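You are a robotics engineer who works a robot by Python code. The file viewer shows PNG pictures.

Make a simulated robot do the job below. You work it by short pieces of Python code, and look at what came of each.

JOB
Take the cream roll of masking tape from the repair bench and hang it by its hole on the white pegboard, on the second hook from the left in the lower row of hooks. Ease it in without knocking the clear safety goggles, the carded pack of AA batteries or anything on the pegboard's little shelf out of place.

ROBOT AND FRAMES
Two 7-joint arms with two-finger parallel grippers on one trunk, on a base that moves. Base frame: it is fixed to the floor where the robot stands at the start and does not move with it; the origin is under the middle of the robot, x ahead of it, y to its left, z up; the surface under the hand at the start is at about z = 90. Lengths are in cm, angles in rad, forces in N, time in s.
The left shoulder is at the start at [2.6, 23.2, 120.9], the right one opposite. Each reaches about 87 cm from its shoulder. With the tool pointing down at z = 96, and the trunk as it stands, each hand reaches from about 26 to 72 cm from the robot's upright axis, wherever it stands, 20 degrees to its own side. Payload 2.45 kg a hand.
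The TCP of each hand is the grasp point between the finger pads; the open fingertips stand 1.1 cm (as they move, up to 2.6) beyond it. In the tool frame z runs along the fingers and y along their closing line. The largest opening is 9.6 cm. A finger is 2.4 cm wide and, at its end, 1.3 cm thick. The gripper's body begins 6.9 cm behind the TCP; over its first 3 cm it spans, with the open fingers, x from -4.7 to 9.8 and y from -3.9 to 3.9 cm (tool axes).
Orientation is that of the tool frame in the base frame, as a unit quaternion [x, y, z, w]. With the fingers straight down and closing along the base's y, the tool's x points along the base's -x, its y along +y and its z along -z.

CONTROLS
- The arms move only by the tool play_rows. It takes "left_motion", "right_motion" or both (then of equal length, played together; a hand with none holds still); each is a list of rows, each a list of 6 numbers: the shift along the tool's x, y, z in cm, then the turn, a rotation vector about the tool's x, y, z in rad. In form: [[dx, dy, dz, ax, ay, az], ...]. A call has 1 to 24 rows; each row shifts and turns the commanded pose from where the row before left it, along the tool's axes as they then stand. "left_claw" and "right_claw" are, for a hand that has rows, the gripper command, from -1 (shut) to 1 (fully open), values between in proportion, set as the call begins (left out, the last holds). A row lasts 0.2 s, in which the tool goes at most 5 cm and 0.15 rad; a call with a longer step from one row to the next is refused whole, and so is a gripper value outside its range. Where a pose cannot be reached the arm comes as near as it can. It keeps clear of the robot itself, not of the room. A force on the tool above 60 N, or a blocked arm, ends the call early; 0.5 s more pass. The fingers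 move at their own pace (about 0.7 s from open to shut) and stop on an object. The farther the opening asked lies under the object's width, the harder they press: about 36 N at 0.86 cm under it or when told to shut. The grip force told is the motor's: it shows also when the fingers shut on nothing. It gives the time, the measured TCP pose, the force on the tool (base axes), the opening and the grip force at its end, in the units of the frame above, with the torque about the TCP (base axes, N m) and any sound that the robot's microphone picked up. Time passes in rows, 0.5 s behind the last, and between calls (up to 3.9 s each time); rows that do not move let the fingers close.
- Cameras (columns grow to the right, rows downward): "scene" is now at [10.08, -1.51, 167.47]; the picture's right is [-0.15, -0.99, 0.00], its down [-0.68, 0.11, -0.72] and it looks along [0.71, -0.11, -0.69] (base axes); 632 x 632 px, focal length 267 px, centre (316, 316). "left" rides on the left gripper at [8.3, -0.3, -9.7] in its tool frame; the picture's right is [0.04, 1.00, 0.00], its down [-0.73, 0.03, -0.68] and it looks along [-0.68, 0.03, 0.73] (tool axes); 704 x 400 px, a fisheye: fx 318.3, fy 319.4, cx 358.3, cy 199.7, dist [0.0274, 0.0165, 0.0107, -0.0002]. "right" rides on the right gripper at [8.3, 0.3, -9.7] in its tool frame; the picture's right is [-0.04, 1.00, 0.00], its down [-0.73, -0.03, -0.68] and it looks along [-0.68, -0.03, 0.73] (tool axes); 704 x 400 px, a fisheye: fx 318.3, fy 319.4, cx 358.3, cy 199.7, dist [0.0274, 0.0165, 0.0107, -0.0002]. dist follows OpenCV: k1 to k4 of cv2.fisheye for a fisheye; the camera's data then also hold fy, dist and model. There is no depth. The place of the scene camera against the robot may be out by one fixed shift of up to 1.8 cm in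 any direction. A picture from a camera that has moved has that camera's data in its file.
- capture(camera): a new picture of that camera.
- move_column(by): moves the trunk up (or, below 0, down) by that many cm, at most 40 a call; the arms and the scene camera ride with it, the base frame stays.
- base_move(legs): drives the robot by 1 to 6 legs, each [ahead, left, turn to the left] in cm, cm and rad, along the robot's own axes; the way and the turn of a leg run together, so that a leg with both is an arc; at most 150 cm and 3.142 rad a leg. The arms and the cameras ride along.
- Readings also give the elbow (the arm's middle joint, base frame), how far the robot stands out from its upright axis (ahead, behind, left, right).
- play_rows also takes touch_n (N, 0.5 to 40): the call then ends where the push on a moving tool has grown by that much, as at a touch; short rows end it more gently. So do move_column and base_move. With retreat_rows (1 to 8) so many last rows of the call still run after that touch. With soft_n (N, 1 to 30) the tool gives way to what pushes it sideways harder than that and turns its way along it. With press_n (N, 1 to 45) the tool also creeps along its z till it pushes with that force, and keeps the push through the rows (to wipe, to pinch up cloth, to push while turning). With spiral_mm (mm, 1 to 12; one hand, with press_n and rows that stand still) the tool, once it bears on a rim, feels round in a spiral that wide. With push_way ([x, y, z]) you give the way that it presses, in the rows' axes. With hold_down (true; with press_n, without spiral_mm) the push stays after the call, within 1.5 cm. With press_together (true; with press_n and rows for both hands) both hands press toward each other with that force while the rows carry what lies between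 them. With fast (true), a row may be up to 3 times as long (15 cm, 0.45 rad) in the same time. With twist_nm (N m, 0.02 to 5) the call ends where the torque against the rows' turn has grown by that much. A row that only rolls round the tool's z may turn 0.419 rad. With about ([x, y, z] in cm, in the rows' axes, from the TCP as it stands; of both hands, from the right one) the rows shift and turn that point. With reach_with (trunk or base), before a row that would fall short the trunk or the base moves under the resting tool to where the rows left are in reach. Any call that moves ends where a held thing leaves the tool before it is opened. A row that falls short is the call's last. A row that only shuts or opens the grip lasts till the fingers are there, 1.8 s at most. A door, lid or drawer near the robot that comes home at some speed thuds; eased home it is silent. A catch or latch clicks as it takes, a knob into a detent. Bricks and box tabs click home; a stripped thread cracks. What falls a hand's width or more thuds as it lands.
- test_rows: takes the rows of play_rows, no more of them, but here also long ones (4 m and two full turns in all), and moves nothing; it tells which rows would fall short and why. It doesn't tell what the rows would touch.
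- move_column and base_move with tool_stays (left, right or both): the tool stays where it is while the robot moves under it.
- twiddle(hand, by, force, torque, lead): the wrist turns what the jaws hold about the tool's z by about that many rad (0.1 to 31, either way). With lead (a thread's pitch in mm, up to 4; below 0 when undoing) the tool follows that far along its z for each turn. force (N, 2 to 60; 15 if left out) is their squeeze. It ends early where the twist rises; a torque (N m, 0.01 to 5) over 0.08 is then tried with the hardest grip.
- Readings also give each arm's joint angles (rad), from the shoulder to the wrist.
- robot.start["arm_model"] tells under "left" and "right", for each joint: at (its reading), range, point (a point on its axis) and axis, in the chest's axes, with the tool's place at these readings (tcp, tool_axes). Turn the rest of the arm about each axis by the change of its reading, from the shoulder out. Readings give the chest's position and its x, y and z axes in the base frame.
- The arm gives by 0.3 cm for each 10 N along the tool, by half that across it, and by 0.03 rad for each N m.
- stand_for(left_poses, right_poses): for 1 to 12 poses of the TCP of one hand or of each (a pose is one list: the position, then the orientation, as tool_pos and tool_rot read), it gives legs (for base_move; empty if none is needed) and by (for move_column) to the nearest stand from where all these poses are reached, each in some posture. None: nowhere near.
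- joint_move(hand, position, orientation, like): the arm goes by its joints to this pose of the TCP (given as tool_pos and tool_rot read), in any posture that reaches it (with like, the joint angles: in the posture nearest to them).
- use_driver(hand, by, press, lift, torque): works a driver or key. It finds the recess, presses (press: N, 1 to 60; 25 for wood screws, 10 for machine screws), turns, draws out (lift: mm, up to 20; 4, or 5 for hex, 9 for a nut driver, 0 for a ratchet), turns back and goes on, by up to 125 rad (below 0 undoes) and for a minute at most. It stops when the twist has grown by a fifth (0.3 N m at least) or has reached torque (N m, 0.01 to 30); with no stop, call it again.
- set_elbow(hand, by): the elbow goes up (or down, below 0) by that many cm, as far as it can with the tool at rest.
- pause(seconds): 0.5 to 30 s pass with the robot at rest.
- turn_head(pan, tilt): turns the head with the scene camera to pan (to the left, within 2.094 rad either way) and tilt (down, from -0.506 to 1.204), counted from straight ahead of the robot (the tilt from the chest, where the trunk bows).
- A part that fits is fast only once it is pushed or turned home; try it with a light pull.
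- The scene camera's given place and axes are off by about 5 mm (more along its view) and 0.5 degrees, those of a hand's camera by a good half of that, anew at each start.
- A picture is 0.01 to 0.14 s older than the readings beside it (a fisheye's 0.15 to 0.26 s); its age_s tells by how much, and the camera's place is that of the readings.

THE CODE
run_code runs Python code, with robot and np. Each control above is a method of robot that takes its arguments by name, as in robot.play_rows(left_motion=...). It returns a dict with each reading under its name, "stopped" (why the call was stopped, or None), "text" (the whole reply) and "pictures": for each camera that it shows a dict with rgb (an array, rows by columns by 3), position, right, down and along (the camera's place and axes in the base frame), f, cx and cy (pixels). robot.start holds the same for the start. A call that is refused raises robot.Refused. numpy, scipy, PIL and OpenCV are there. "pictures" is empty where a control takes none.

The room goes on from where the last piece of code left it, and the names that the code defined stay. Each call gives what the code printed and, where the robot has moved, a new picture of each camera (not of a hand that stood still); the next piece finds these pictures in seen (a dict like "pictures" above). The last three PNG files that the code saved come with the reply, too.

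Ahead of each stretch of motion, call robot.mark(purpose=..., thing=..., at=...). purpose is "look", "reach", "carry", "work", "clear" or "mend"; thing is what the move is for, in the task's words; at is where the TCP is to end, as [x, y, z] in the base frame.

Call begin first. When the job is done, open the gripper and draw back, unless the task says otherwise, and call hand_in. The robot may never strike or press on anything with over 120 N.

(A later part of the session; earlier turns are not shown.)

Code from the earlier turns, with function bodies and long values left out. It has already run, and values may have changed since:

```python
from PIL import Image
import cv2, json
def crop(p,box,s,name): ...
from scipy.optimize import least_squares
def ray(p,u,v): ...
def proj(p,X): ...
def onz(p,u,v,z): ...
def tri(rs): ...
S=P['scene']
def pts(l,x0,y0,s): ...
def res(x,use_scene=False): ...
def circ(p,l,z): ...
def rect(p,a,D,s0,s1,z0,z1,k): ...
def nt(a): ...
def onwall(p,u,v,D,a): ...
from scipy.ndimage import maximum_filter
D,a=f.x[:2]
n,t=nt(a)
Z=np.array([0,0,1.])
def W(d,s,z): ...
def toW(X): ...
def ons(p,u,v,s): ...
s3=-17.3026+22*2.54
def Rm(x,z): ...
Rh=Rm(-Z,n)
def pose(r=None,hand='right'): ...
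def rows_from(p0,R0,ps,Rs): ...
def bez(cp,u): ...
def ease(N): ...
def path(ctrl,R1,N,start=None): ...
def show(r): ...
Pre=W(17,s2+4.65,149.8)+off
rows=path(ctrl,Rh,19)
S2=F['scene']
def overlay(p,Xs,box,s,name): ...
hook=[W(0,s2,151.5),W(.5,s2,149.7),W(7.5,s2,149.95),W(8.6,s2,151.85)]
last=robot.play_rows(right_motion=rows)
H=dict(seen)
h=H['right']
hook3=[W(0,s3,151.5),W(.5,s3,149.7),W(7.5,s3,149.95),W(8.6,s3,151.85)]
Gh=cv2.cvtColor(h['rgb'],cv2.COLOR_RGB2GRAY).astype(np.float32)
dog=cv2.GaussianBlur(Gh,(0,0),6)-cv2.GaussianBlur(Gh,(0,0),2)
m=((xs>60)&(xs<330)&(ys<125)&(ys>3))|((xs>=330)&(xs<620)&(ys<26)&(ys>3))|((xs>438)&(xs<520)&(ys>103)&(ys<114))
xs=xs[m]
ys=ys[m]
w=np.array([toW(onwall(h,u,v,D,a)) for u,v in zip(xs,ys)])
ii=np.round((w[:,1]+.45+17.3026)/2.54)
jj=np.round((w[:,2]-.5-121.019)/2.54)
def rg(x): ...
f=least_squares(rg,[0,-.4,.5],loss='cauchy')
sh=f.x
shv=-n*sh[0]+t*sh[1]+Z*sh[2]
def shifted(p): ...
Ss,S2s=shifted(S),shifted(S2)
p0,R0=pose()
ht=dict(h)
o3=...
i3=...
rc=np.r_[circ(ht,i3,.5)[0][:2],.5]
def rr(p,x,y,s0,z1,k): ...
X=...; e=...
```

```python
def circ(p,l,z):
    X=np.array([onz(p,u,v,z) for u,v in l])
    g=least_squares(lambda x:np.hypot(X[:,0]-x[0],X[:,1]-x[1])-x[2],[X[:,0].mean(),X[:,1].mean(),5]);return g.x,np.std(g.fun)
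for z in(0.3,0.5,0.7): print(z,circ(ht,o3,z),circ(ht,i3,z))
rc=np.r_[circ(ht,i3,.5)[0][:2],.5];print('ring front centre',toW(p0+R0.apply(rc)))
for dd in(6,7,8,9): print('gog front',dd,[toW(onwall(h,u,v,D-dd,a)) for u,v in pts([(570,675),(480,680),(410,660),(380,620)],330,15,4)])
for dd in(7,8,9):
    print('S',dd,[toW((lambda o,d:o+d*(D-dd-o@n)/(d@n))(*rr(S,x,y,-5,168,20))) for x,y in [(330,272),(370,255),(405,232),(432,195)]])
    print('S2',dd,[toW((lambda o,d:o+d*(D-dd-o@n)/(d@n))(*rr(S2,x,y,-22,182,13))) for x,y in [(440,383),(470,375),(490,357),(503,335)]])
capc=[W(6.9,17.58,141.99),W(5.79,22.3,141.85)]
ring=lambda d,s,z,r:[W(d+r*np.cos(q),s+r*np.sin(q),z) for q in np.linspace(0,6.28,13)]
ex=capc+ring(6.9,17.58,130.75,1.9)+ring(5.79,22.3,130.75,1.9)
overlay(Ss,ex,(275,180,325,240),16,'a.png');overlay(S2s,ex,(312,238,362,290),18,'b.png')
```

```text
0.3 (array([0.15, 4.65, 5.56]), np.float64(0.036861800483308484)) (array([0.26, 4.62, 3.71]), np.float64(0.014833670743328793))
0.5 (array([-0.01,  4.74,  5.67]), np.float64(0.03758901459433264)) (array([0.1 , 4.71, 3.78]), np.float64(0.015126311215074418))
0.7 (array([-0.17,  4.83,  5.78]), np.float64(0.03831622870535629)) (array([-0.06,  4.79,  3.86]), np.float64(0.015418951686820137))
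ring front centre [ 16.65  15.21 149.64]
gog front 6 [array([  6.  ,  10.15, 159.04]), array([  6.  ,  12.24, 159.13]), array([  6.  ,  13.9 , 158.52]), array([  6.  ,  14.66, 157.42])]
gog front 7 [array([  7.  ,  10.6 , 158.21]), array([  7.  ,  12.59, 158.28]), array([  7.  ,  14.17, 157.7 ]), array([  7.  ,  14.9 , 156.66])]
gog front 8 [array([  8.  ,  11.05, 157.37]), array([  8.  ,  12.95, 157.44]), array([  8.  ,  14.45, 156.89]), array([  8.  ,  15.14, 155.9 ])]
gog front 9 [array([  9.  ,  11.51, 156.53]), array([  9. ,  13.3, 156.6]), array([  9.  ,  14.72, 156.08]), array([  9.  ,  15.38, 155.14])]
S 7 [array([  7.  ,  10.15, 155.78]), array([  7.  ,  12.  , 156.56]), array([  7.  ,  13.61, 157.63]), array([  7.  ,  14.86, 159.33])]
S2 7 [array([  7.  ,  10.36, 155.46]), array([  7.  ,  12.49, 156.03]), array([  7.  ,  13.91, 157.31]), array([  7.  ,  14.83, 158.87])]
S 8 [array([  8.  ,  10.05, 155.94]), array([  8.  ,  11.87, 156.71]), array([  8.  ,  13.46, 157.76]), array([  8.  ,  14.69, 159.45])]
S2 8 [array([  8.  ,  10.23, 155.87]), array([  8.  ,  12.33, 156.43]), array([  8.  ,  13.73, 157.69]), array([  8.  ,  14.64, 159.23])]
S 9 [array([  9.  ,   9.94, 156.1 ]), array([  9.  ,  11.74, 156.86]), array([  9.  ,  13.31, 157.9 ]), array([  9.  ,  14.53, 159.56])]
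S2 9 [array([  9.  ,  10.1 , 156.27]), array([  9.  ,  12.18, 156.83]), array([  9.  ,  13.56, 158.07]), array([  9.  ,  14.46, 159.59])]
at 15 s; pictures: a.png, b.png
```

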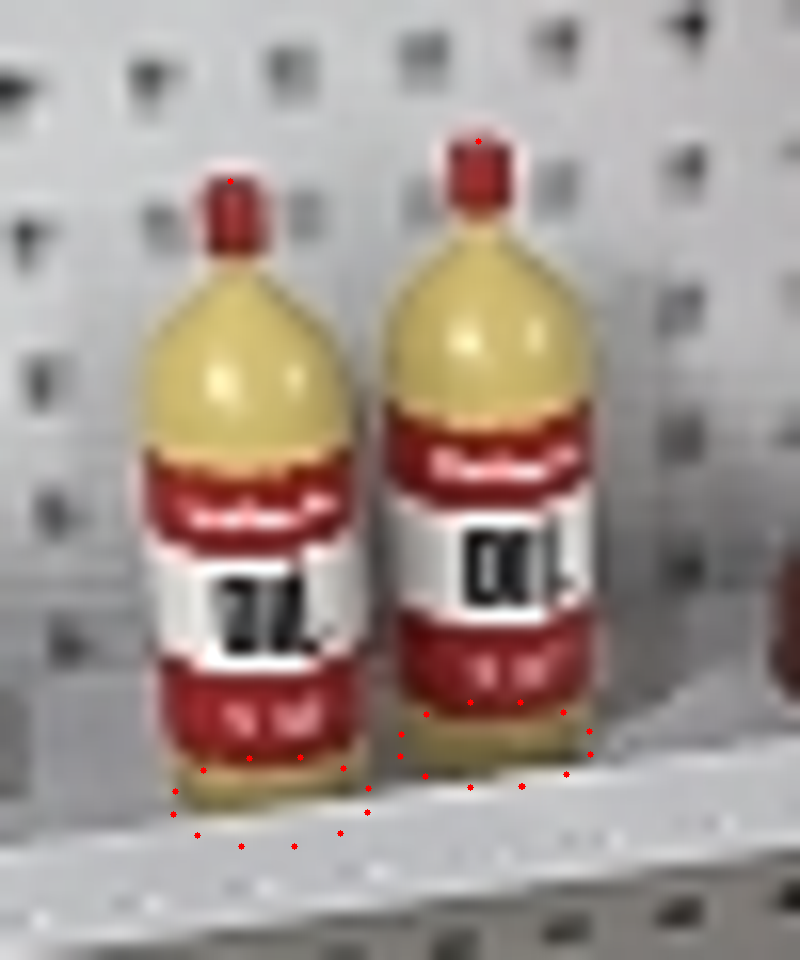

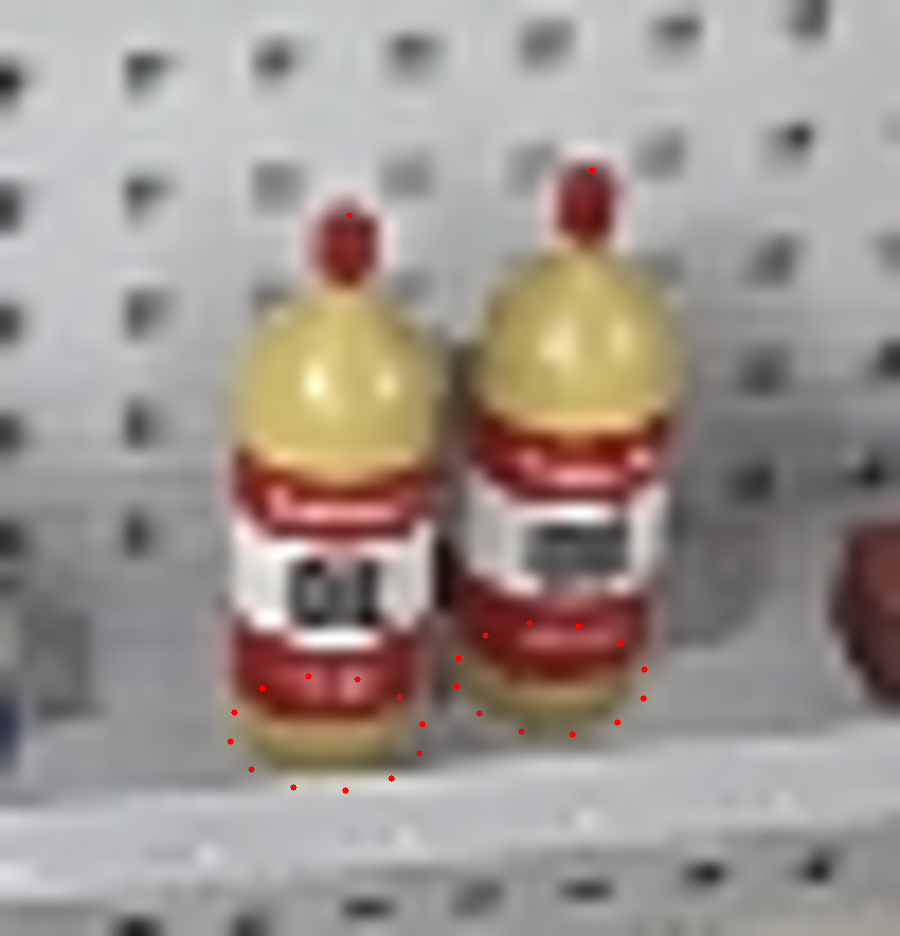

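```python
way=[(16,19.86,149.72),(14.5,19.8,149.68),(13,19.75,149.65),(11.5,19.75,149.65),(10,19.75,149.65),(8.6,19.75,149.65),(7.4,19.75,149.55),(6.4,19.75,149.3),(5.65,19.75,148.9),(5.15,19.75,148.35),(4.95,19.75,147.8),(4.9,19.75,147.4)]
p0,R0=pose()
rows=rows_from(p0,R0,[W(*w) for w in way],[Rh]*len(way))
print(robot.test_rows(right_motion=rows)['text'])
robot.mark(purpose='carry',thing='cream roll of masking tape onto the second hook of the lower row',at=list(W(4.9,19.75,146.7)))
last=robot.play_rows(right_motion=rows,touch_n=4);show(last);print(toW(pose()[0]))
I=dict(seen)
hk=[W(.71,15.05,151.87),W(1.3,15.05,149.92),W(8.17,15.05,150.31),W(8.97,15.05,152.14)]
overlay(I['right'],hk,(330,0,660,300),3,'a.png');crop(I['scene'],(280,180,380,290),9,'c.png')
```

```text
every row is in reach
{'stopped': None, 'time': 21.0, 'right_tool_pos': [88.61, -7.19, 147.46], 'right_tool_rot': [-0.05, 0.704, 0.053, 0.707], 'right_force': [-0.1, -0.2, -1.0], 'right_ft_torque': [-0.06, -0.03, 0.02], 'right_finger_gap': 1.99, 'right_finger_force': 36.0, 'right_joint angles': [1.552, 0.34, -1.178, 0.897, 0.194, -0.574, 1.042], 'right_elbow': [41.47, -26.59, 139.62], 'trunk travel left (down, up)': [-55.6, 1.1], 'robot x, y, heading': [1.78, 0.12, 0.135], 'chest position': [2.71, 0.32, 139.04]}
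[  4.88  19.7  147.46]
at 21 s; pictures: scene, right, a.png, c.png
```

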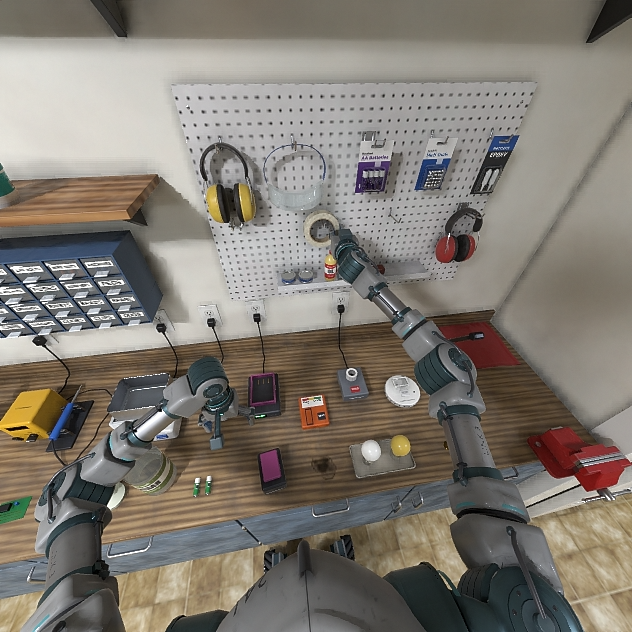

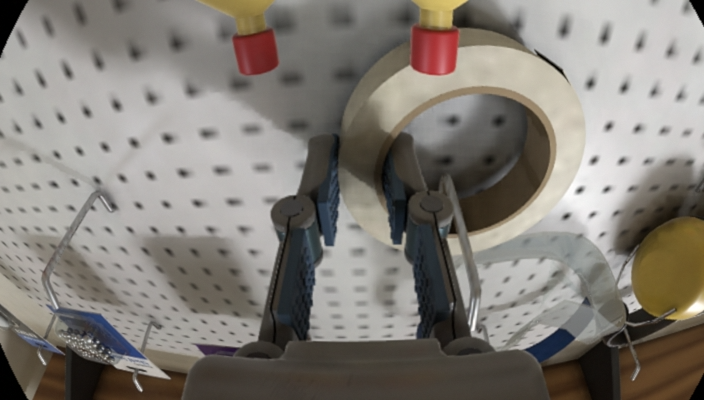

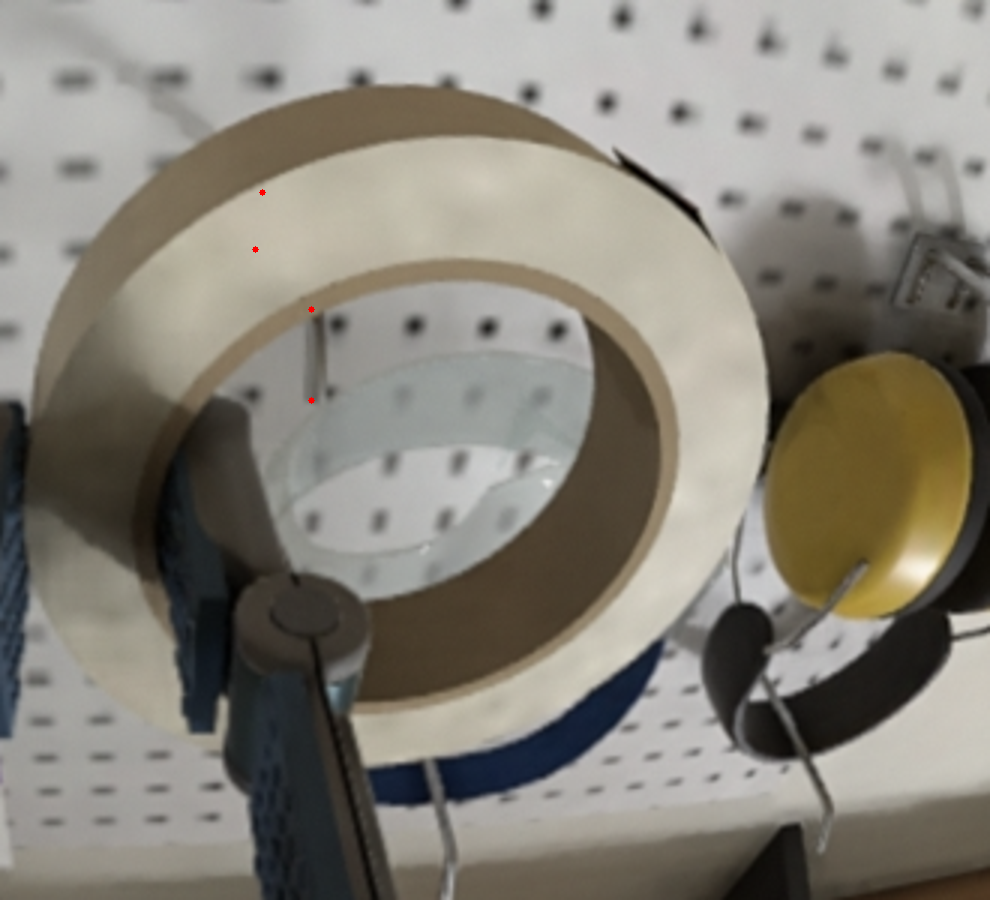

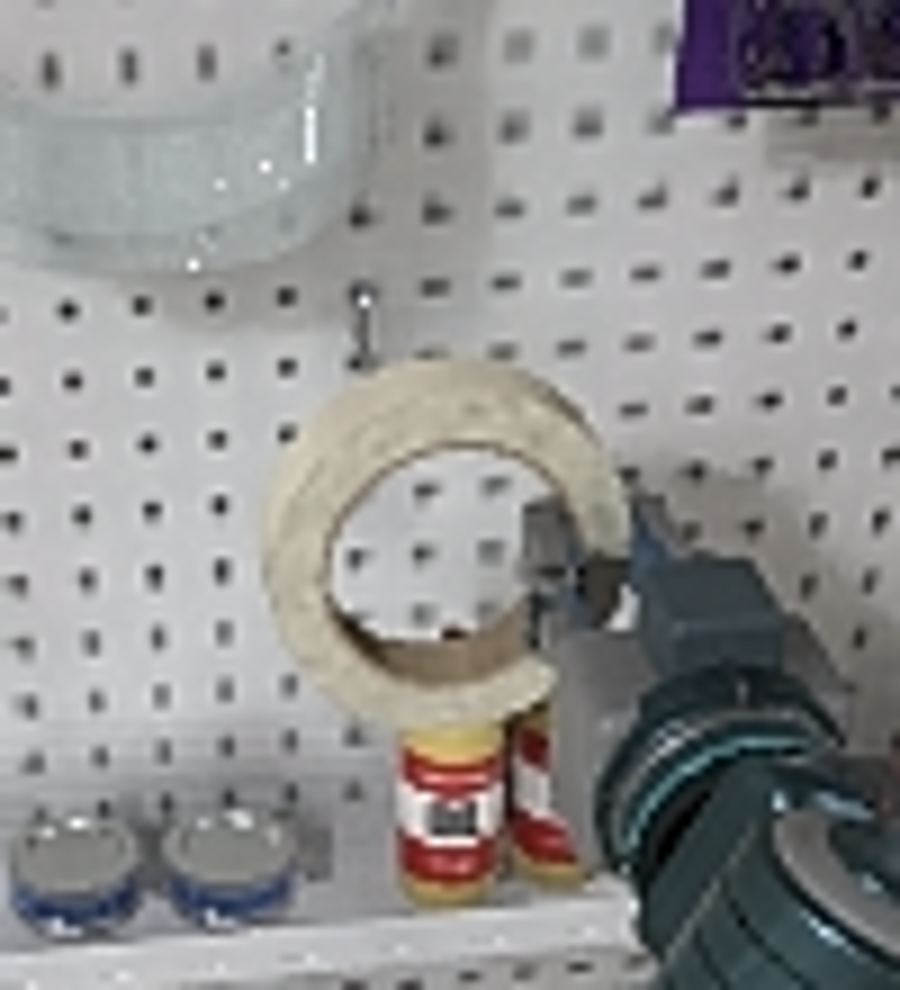

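```python
I=dict(seen);h2=I['right']
overlay(h2,hk,(330,0,660,360),3,'a.png');crop(I['scene'],(280,180,380,290),9,'c.png')
X,e=tri([ray(h2,433,66),ray(Ss,*pts([(232,184)],275,180,16)[0]),ray(S2s,*pts([(346,218)],312,238,18)[0])]);print('cap1',toW(X),e)
p0,R0=pose();print('ring front centre',toW(p0+R0.apply([.12,4.68,.4])))
print([ons(h2,u,v,15.05) for u,v in [(447,179),(475,290),(472,330)]])
```

```text
cap1 [  6.64  17.63 141.84] [np.float64(0.026864692436267767), np.float64(0.043639331559958756), np.float64(0.06774711122952444)]
ring front centre [  4.5   15.02 147.36]
[array([  1.3 ,  15.05, 150.11]), array([  8.01,  15.05, 150.64]), array([  9.19,  15.05, 152.16])]
at 21 s; pictures: a.png, c.png
```

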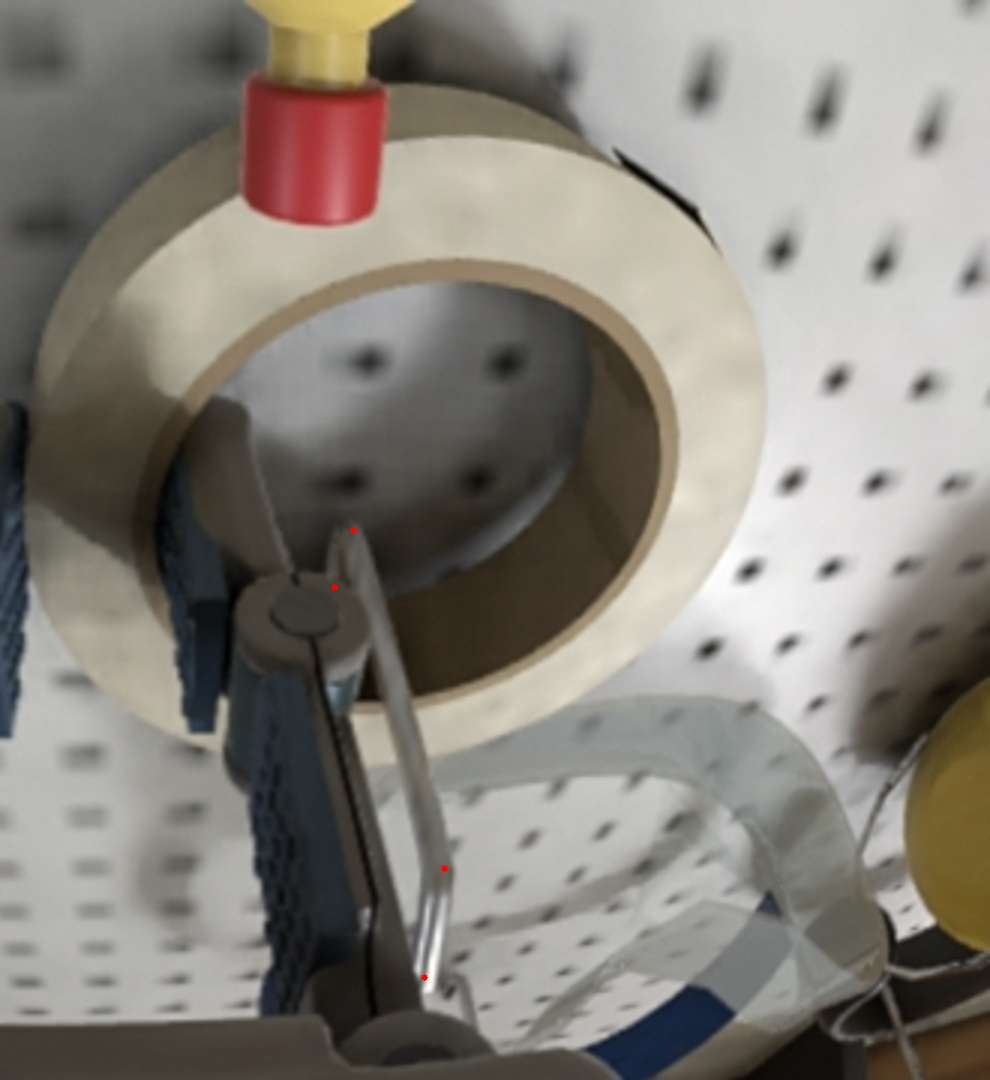

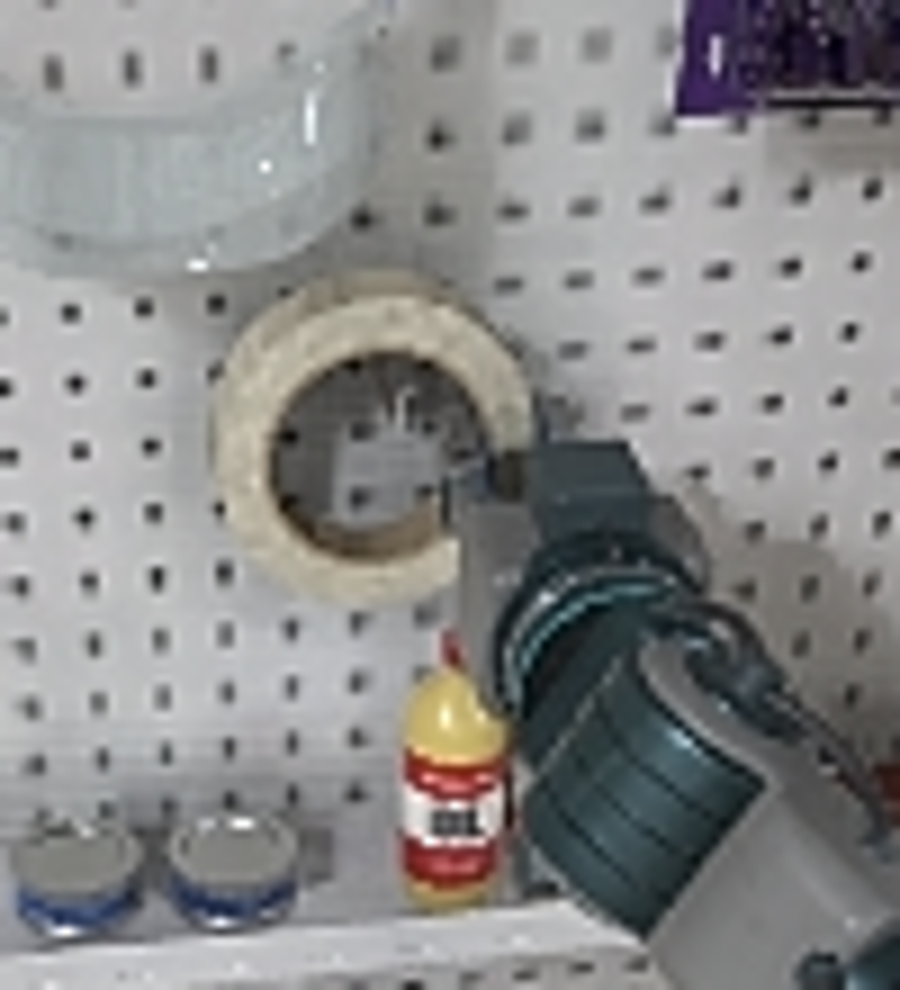

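```python
robot.mark(purpose='carry',thing='cream roll of masking tape onto the second hook of the lower row',at=list(W(4.9,19.72,146.6)))
last=robot.play_rows(right_motion=[[v,0,0,0,0,0] for v in (.25,.2,.15,.12,.1,.08)],touch_n=2);show(last);print(toW(pose()[0]))
```

```text
{'stopped': None, 'time': 22.4, 'right_tool_pos': [88.62, -7.35, 146.43], 'right_tool_rot': [-0.05, 0.704, 0.052, 0.706], 'right_force': [-0.5, 0.4, -0.2], 'right_ft_torque': [-0.05, 0.01, -0.02], 'right_finger_gap': 1.99, 'right_finger_force': 36.3, 'right_joint angles': [1.532, 0.344, -1.171, 0.908, 0.169, -0.572, 1.056], 'right_elbow': [41.23, -26.9, 139.21], 'trunk travel left (down, up)': [-55.6, 1.1], 'robot x, y, heading': [1.78, 0.12, 0.135], 'chest position': [2.71, 0.32, 139.04]}
[  4.9   19.86 146.43]
at 22 s; pictures: scene, right
```

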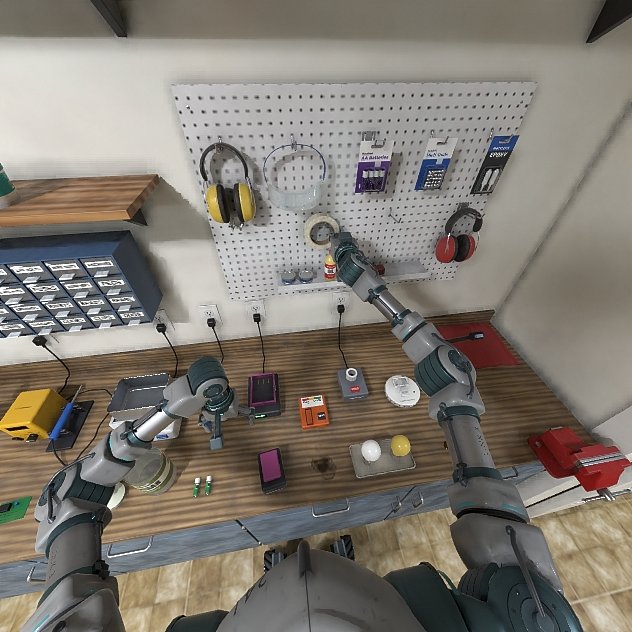

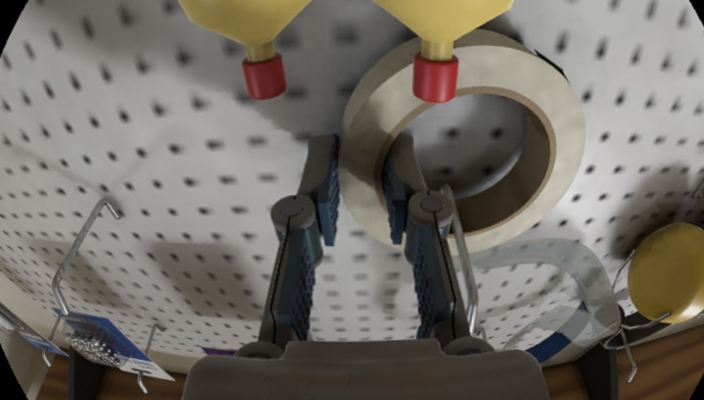

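```python
J=dict(seen);h3=J['right']
p0,R0=pose()
tops=[p0+R0.apply([.12-3.75,4.68+.13,z]) for z in (.4,1.65,2.9)]
print([toW(x) for x in tops])
overlay(h3,hk+tops,(400,150,540,345),6,'a.png')
g2=cv2.cvtColor(h2['rgb'],cv2.COLOR_RGB2GRAY).astype(float);g3=cv2.cvtColor(h3['rgb'],cv2.COLOR_RGB2GRAY).astype(float)
print(g2[215:235,495]);print(g3[215:235,495]);print(g2[88:102,490]);print(g3[88:102,490])
print([ons(h3,u,v,15.05) for u,v in [(447,188),(474,300),(472,336)]])
```

```text
[array([  4.52,  15.06, 150.07]), array([  3.27,  15.05, 150.08]), array([  2.02,  15.05, 150.08])]
[ 48.  48.  49.  49.  50.  47.  46.  48.  73. 115. 136. 143. 156. 181.
 194. 197. 195. 190. 187. 184.]
[ 43.  42.  42.  42.  43.  43.  42.  43.  66. 102. 120. 125. 136. 160.
 173. 172. 170. 166. 163. 161.]
[132. 134. 133. 135. 136. 124.  94.  89.  95.  98.  97.  99.  99. 101.]
[109. 113. 113. 114. 115. 103.  76.  74.  77.  80.  82.  83.  84.  84.]
[array([  1.93,  15.05, 149.33]), array([  8.43,  15.05, 149.84]), array([  9.53,  15.05, 151.09])]
at 22 s; pictures: a.png
```

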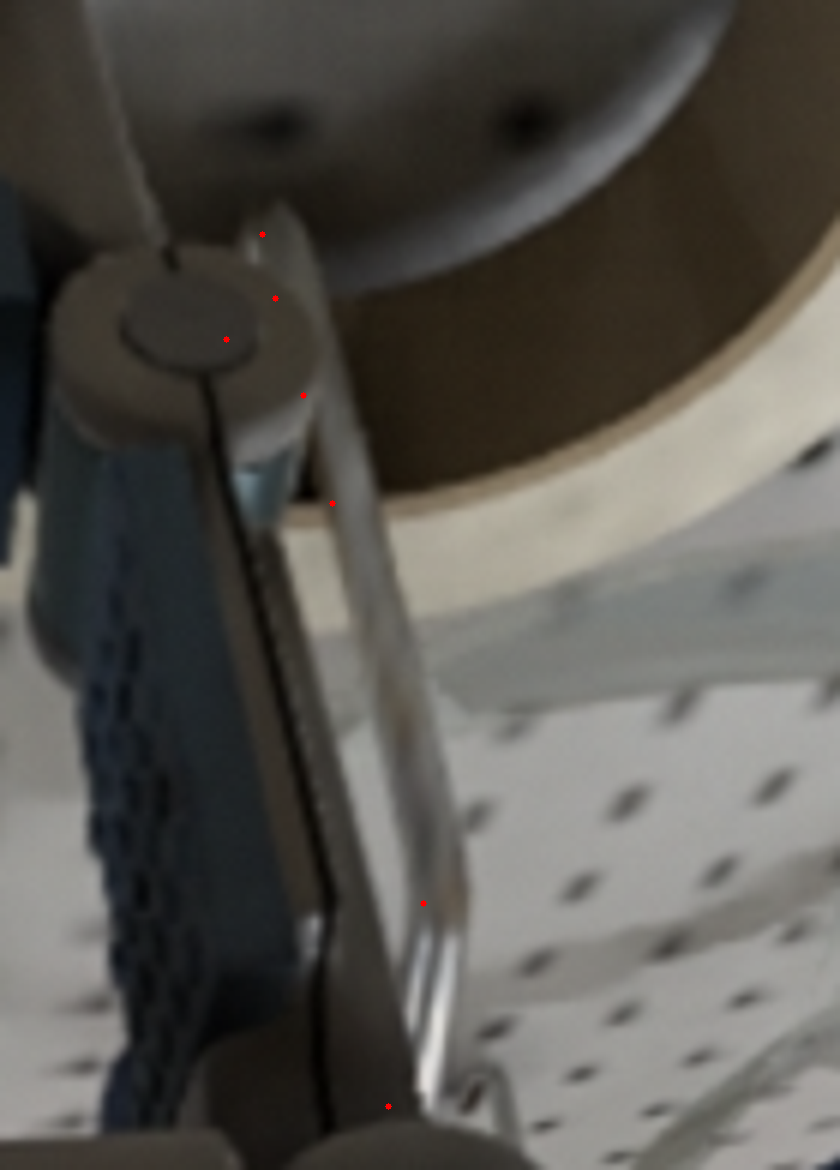

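```python
last=robot.pause(seconds=1.0);show(last);print(toW(pose()[0]))
def gridfit(h,masks,x0):
    Gh=cv2.cvtColor(h['rgb'],cv2.COLOR_RGB2GRAY).astype(np.float32)
    dog=cv2.GaussianBlur(Gh,(0,0),7)-cv2.GaussianBlur(Gh,(0,0),2.5)
    ys,xs=np.nonzero((dog==maximum_filter(dog,11))&(dog>12)&(cv2.GaussianBlur(Gh,(0,0),8)>100))
    m=np.zeros(len(xs),bool)
    for x1,y1,x2,y2 in masks: m|=(xs>x1)&(xs<x2)&(ys>y1)&(ys<y2)
    xs=xs[m];ys=ys[m]
    w=np.array([toW(onwall(h,u,v,D-x0[0],a)) for u,v in zip(xs,ys)])
    ii=np.round((w[:,1]-x0[1]+17.3026)/2.54);jj=np.round((w[:,2]-x0[2]-121.019)/2.54)
    f=least_squares(lambda x:(proj(h,[W(x[0],-17.3026+i*2.54+x[1],121.019+j*2.54+x[2]) for i,j in zip(ii,jj)])-np.c_[xs,ys]).ravel(),x0,loss='cauchy')
    return f.x,len(xs),np.median(abs(f.fun))
for q in(h2,h3): print(gridfit(q,[(40,105,265,250),(595,40,670,200)],sh))
```

```text
{'stopped': None, 'time': 23.4, 'right_tool_pos': [88.62, -7.37, 146.46], 'right_tool_rot': [-0.05, 0.704, 0.052, 0.706], 'right_force': [0.4, 0.2, -0.8], 'right_mean force': [0.15, -0.22, -1.32], 'right_ft_torque': [-0.05, 0.0, -0.01], 'right_finger_gap': 1.99, 'right_finger_force': 35.5, 'right_joint angles': [1.532, 0.346, -1.171, 0.908, 0.169, -0.572, 1.056], 'right_elbow': [41.23, -26.9, 139.21], 'trunk travel left (down, up)': [-55.6, 1.1], 'robot x, y, heading': [1.78, 0.12, 0.135], 'chest position': [2.71, 0.32, 139.04]}
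[  4.9   19.88 146.46]
(array([ 0.77, -0.45,  0.28]), 49, np.float64(0.46435823545418486))
(array([ 0.68, -0.67,  0.18]), 52, np.float64(0.5034722526565787))
at 23 s; pictures: scene
```

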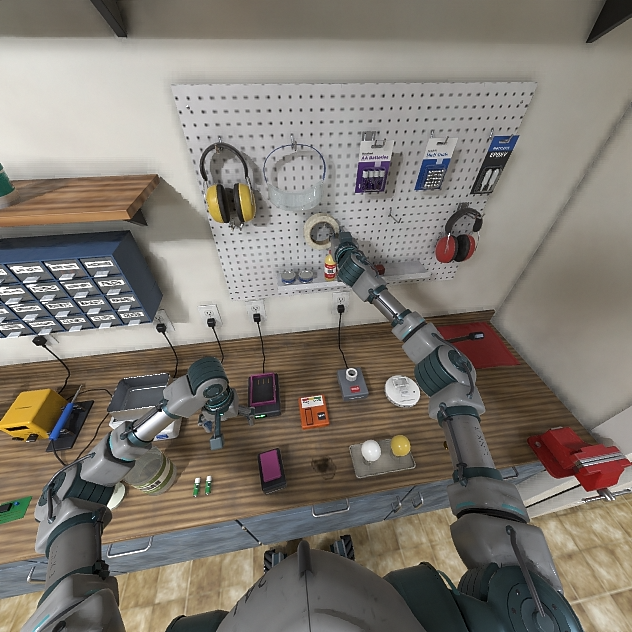

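```python
robot.mark(purpose='carry',thing='cream roll of masking tape onto the second hook of the lower row',at=list(W(4.9,19.7,146.1)))
last=robot.play_rows(right_motion=[[.09,.07,0,0,0,0],[.09,.06,0,0,0,0],[.08,.04,0,0,0,0],[.08,0,0,0,0,0],[.07,0,0,0,0,0]],touch_n=2);show(last);print(toW(pose()[0]))
```

```text
{'stopped': "stopped in row 4 (right hand): the force on the tool changed by as much as was asked; the commanded pose now lies on the row's line, as far along as the tool got", 'time': 24.6, 'right_tool_pos': [88.69, -7.22, 146.33], 'right_tool_rot': [-0.051, 0.704, 0.053, 0.706], 'right_force': [0.3, 0.2, 0.3], 'right_ft_torque': [-0.02, 0.03, 0.03], 'right_finger_gap': 1.99, 'right_finger_force': 35.4, 'right_joint angles': [1.529, 0.342, -1.169, 0.906, 0.164, -0.571, 1.059], 'right_elbow': [41.23, -26.88, 139.18], 'trunk travel left (down, up)': [-55.7, 0.9], 'robot x, y, heading': [1.78, 0.12, 0.135], 'chest position': [2.69, 0.33, 139.04]}
[  4.81  19.74 146.33]
at 25 s; pictures: scene
```

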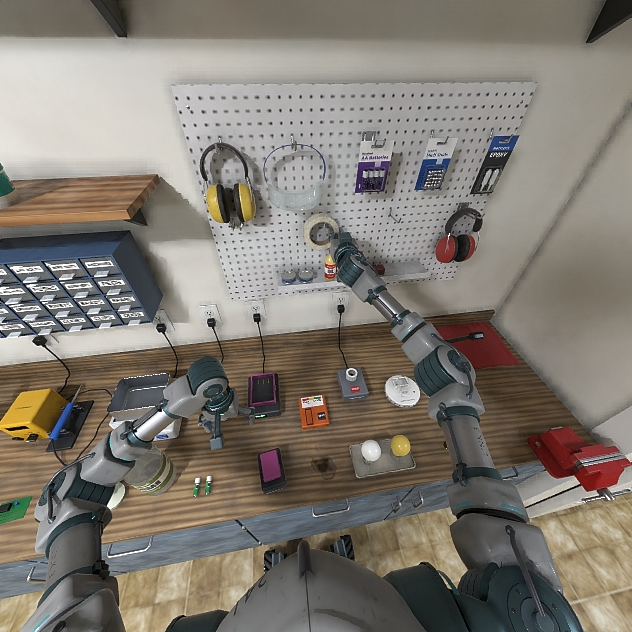

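```python
Out=W(26,20.2,146.3)
robot.mark(purpose='clear',thing='cream roll of masking tape',at=list(Out))
last=robot.play_rows(right_motion=[[0]*6],right_claw=-0.08);show(last)
```

```text
{'stopped': None, 'time': 25.4, 'right_tool_pos': [88.51, -7.08, 146.23], 'right_tool_rot': [-0.049, 0.705, 0.051, 0.706], 'right_force': [0.5, -0.3, 0.2], 'right_mean force': [0.26, -0.03, -0.03], 'right_ft_torque': [0.02, -0.01, -0.01], 'right_finger_gap': 4.42, 'right_finger_force': 0.0, 'right_joint angles': [1.529, 0.339, -1.168, 0.908, 0.157, -0.581, 1.061], 'right_elbow': [41.4, -26.77, 138.66], 'trunk travel left (down, up)': [-55.7, 0.9], 'robot x, y, heading': [1.78, 0.12, 0.135], 'chest position': [2.68, 0.32, 139.04]}
at 25 s; pictures: scene, right
```

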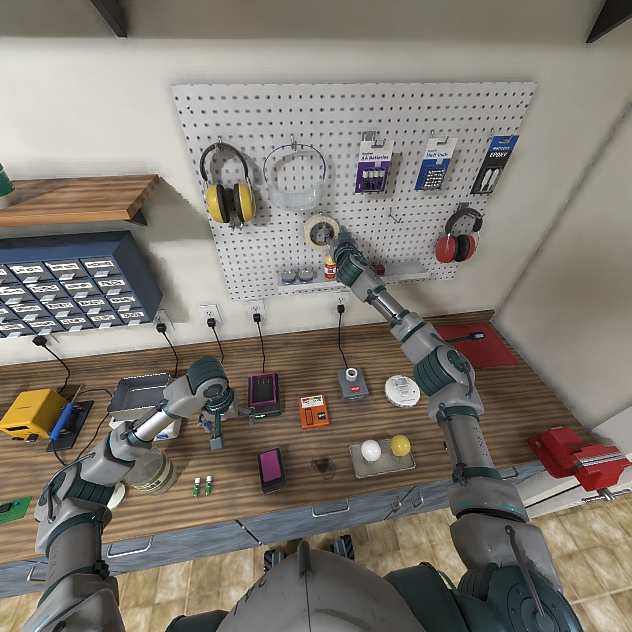

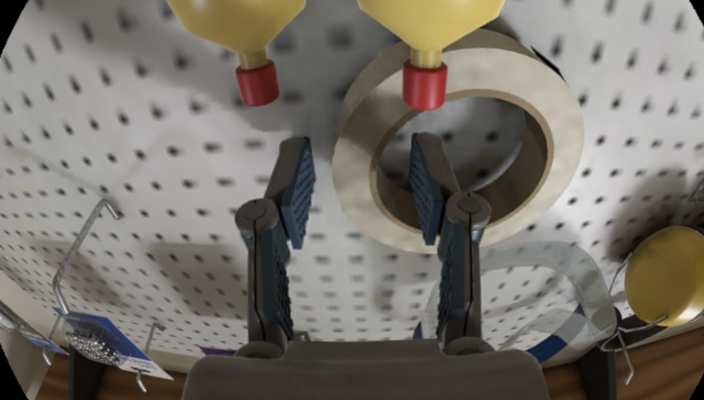

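```python
rows=path([Out],Rh,11)
print(robot.test_rows(right_motion=rows)['text'])
last=robot.play_rows(right_motion=rows);show(last);print(toW(pose()[0]))
s9=robot.capture(camera='scene')['pictures']['scene'];h9=robot.capture(camera='right')['pictures']['right']
Image.fromarray(np.hstack([rect(S2,a,D,-5,48,118,176,13),rect(s9,a,D,-5,48,118,176,13)])).save('a.png')
crop(h9,(280,0,560,200),4,'b.png')
```

```text
every row is in reach
{'stopped': None, 'time': 28.6, 'right_tool_pos': [67.83, -10.75, 146.47], 'right_tool_rot': [-0.049, 0.705, 0.05, 0.706], 'right_force': [0.0, 0.4, 0.3], 'right_ft_torque': [0.04, -0.02, -0.01], 'right_finger_gap': 4.42, 'right_finger_force': 0.1, 'right_joint angles': [1.368, 0.789, -1.086, 1.981, 0.154, -1.185, 1.178], 'right_elbow': [35.88, -41.42, 135.06], 'trunk travel left (down, up)': [-55.7, 0.9], 'robot x, y, heading': [1.78, 0.12, 0.135], 'chest position': [2.5, 0.21, 139.02]}
[ 25.96  20.27 146.47]
at 29 s; pictures: scene, right, a.png, b.png
```

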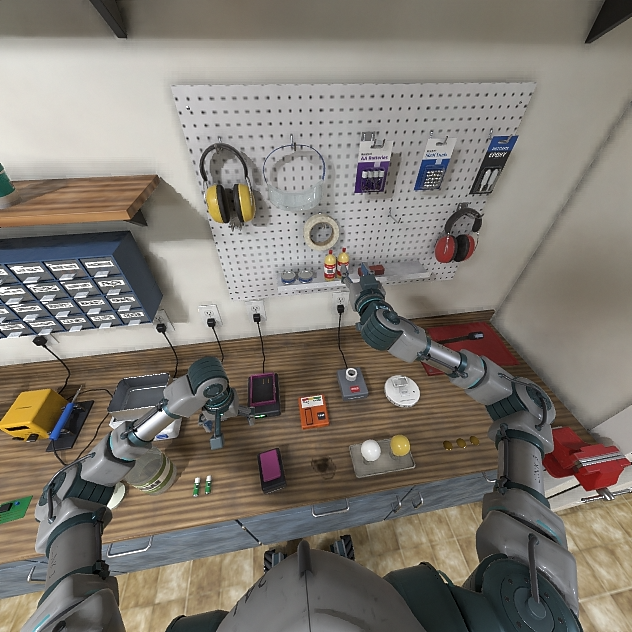

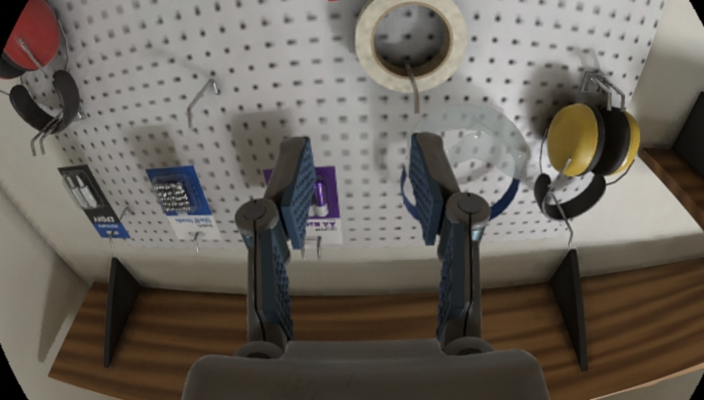

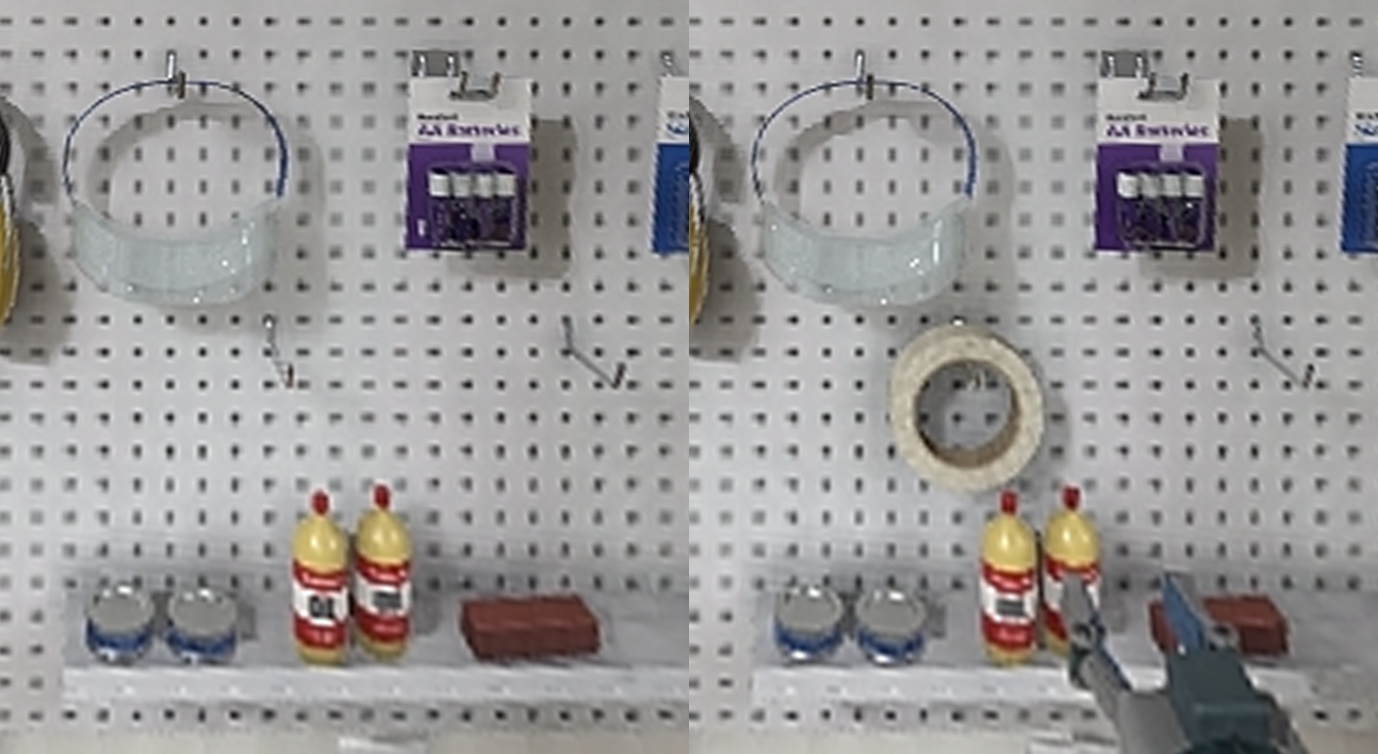

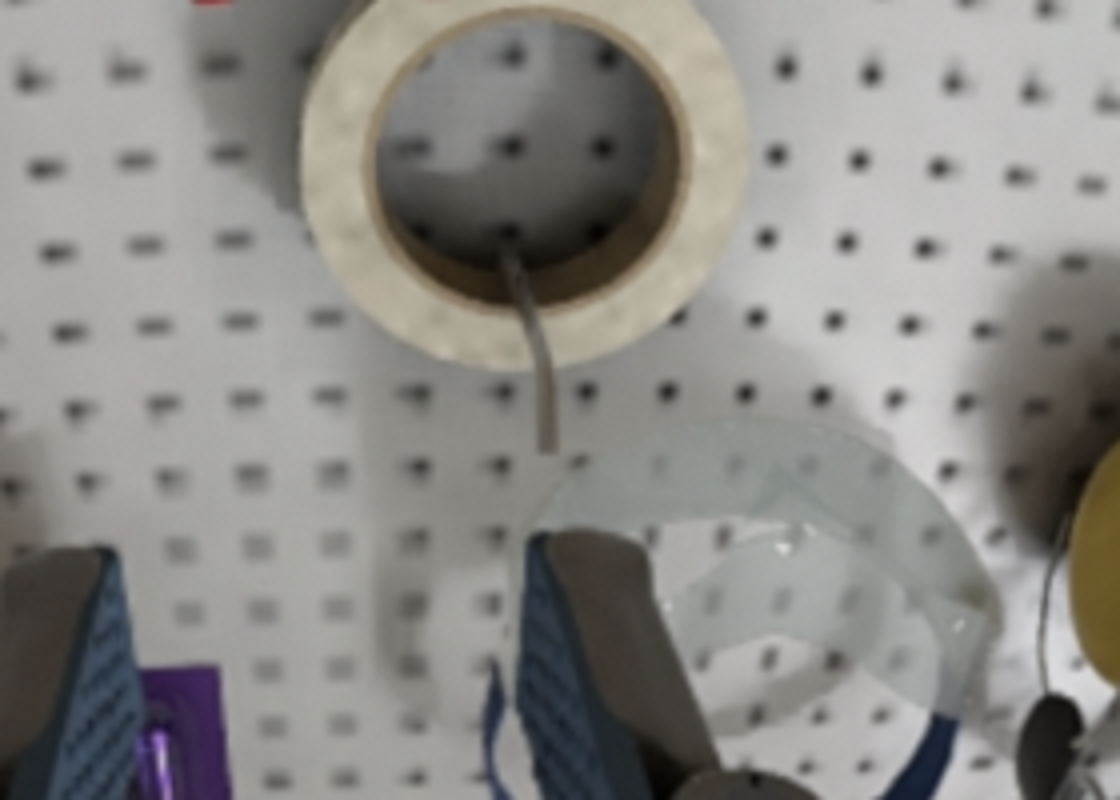

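Request:
hand_in()

```text
Handed in.
```

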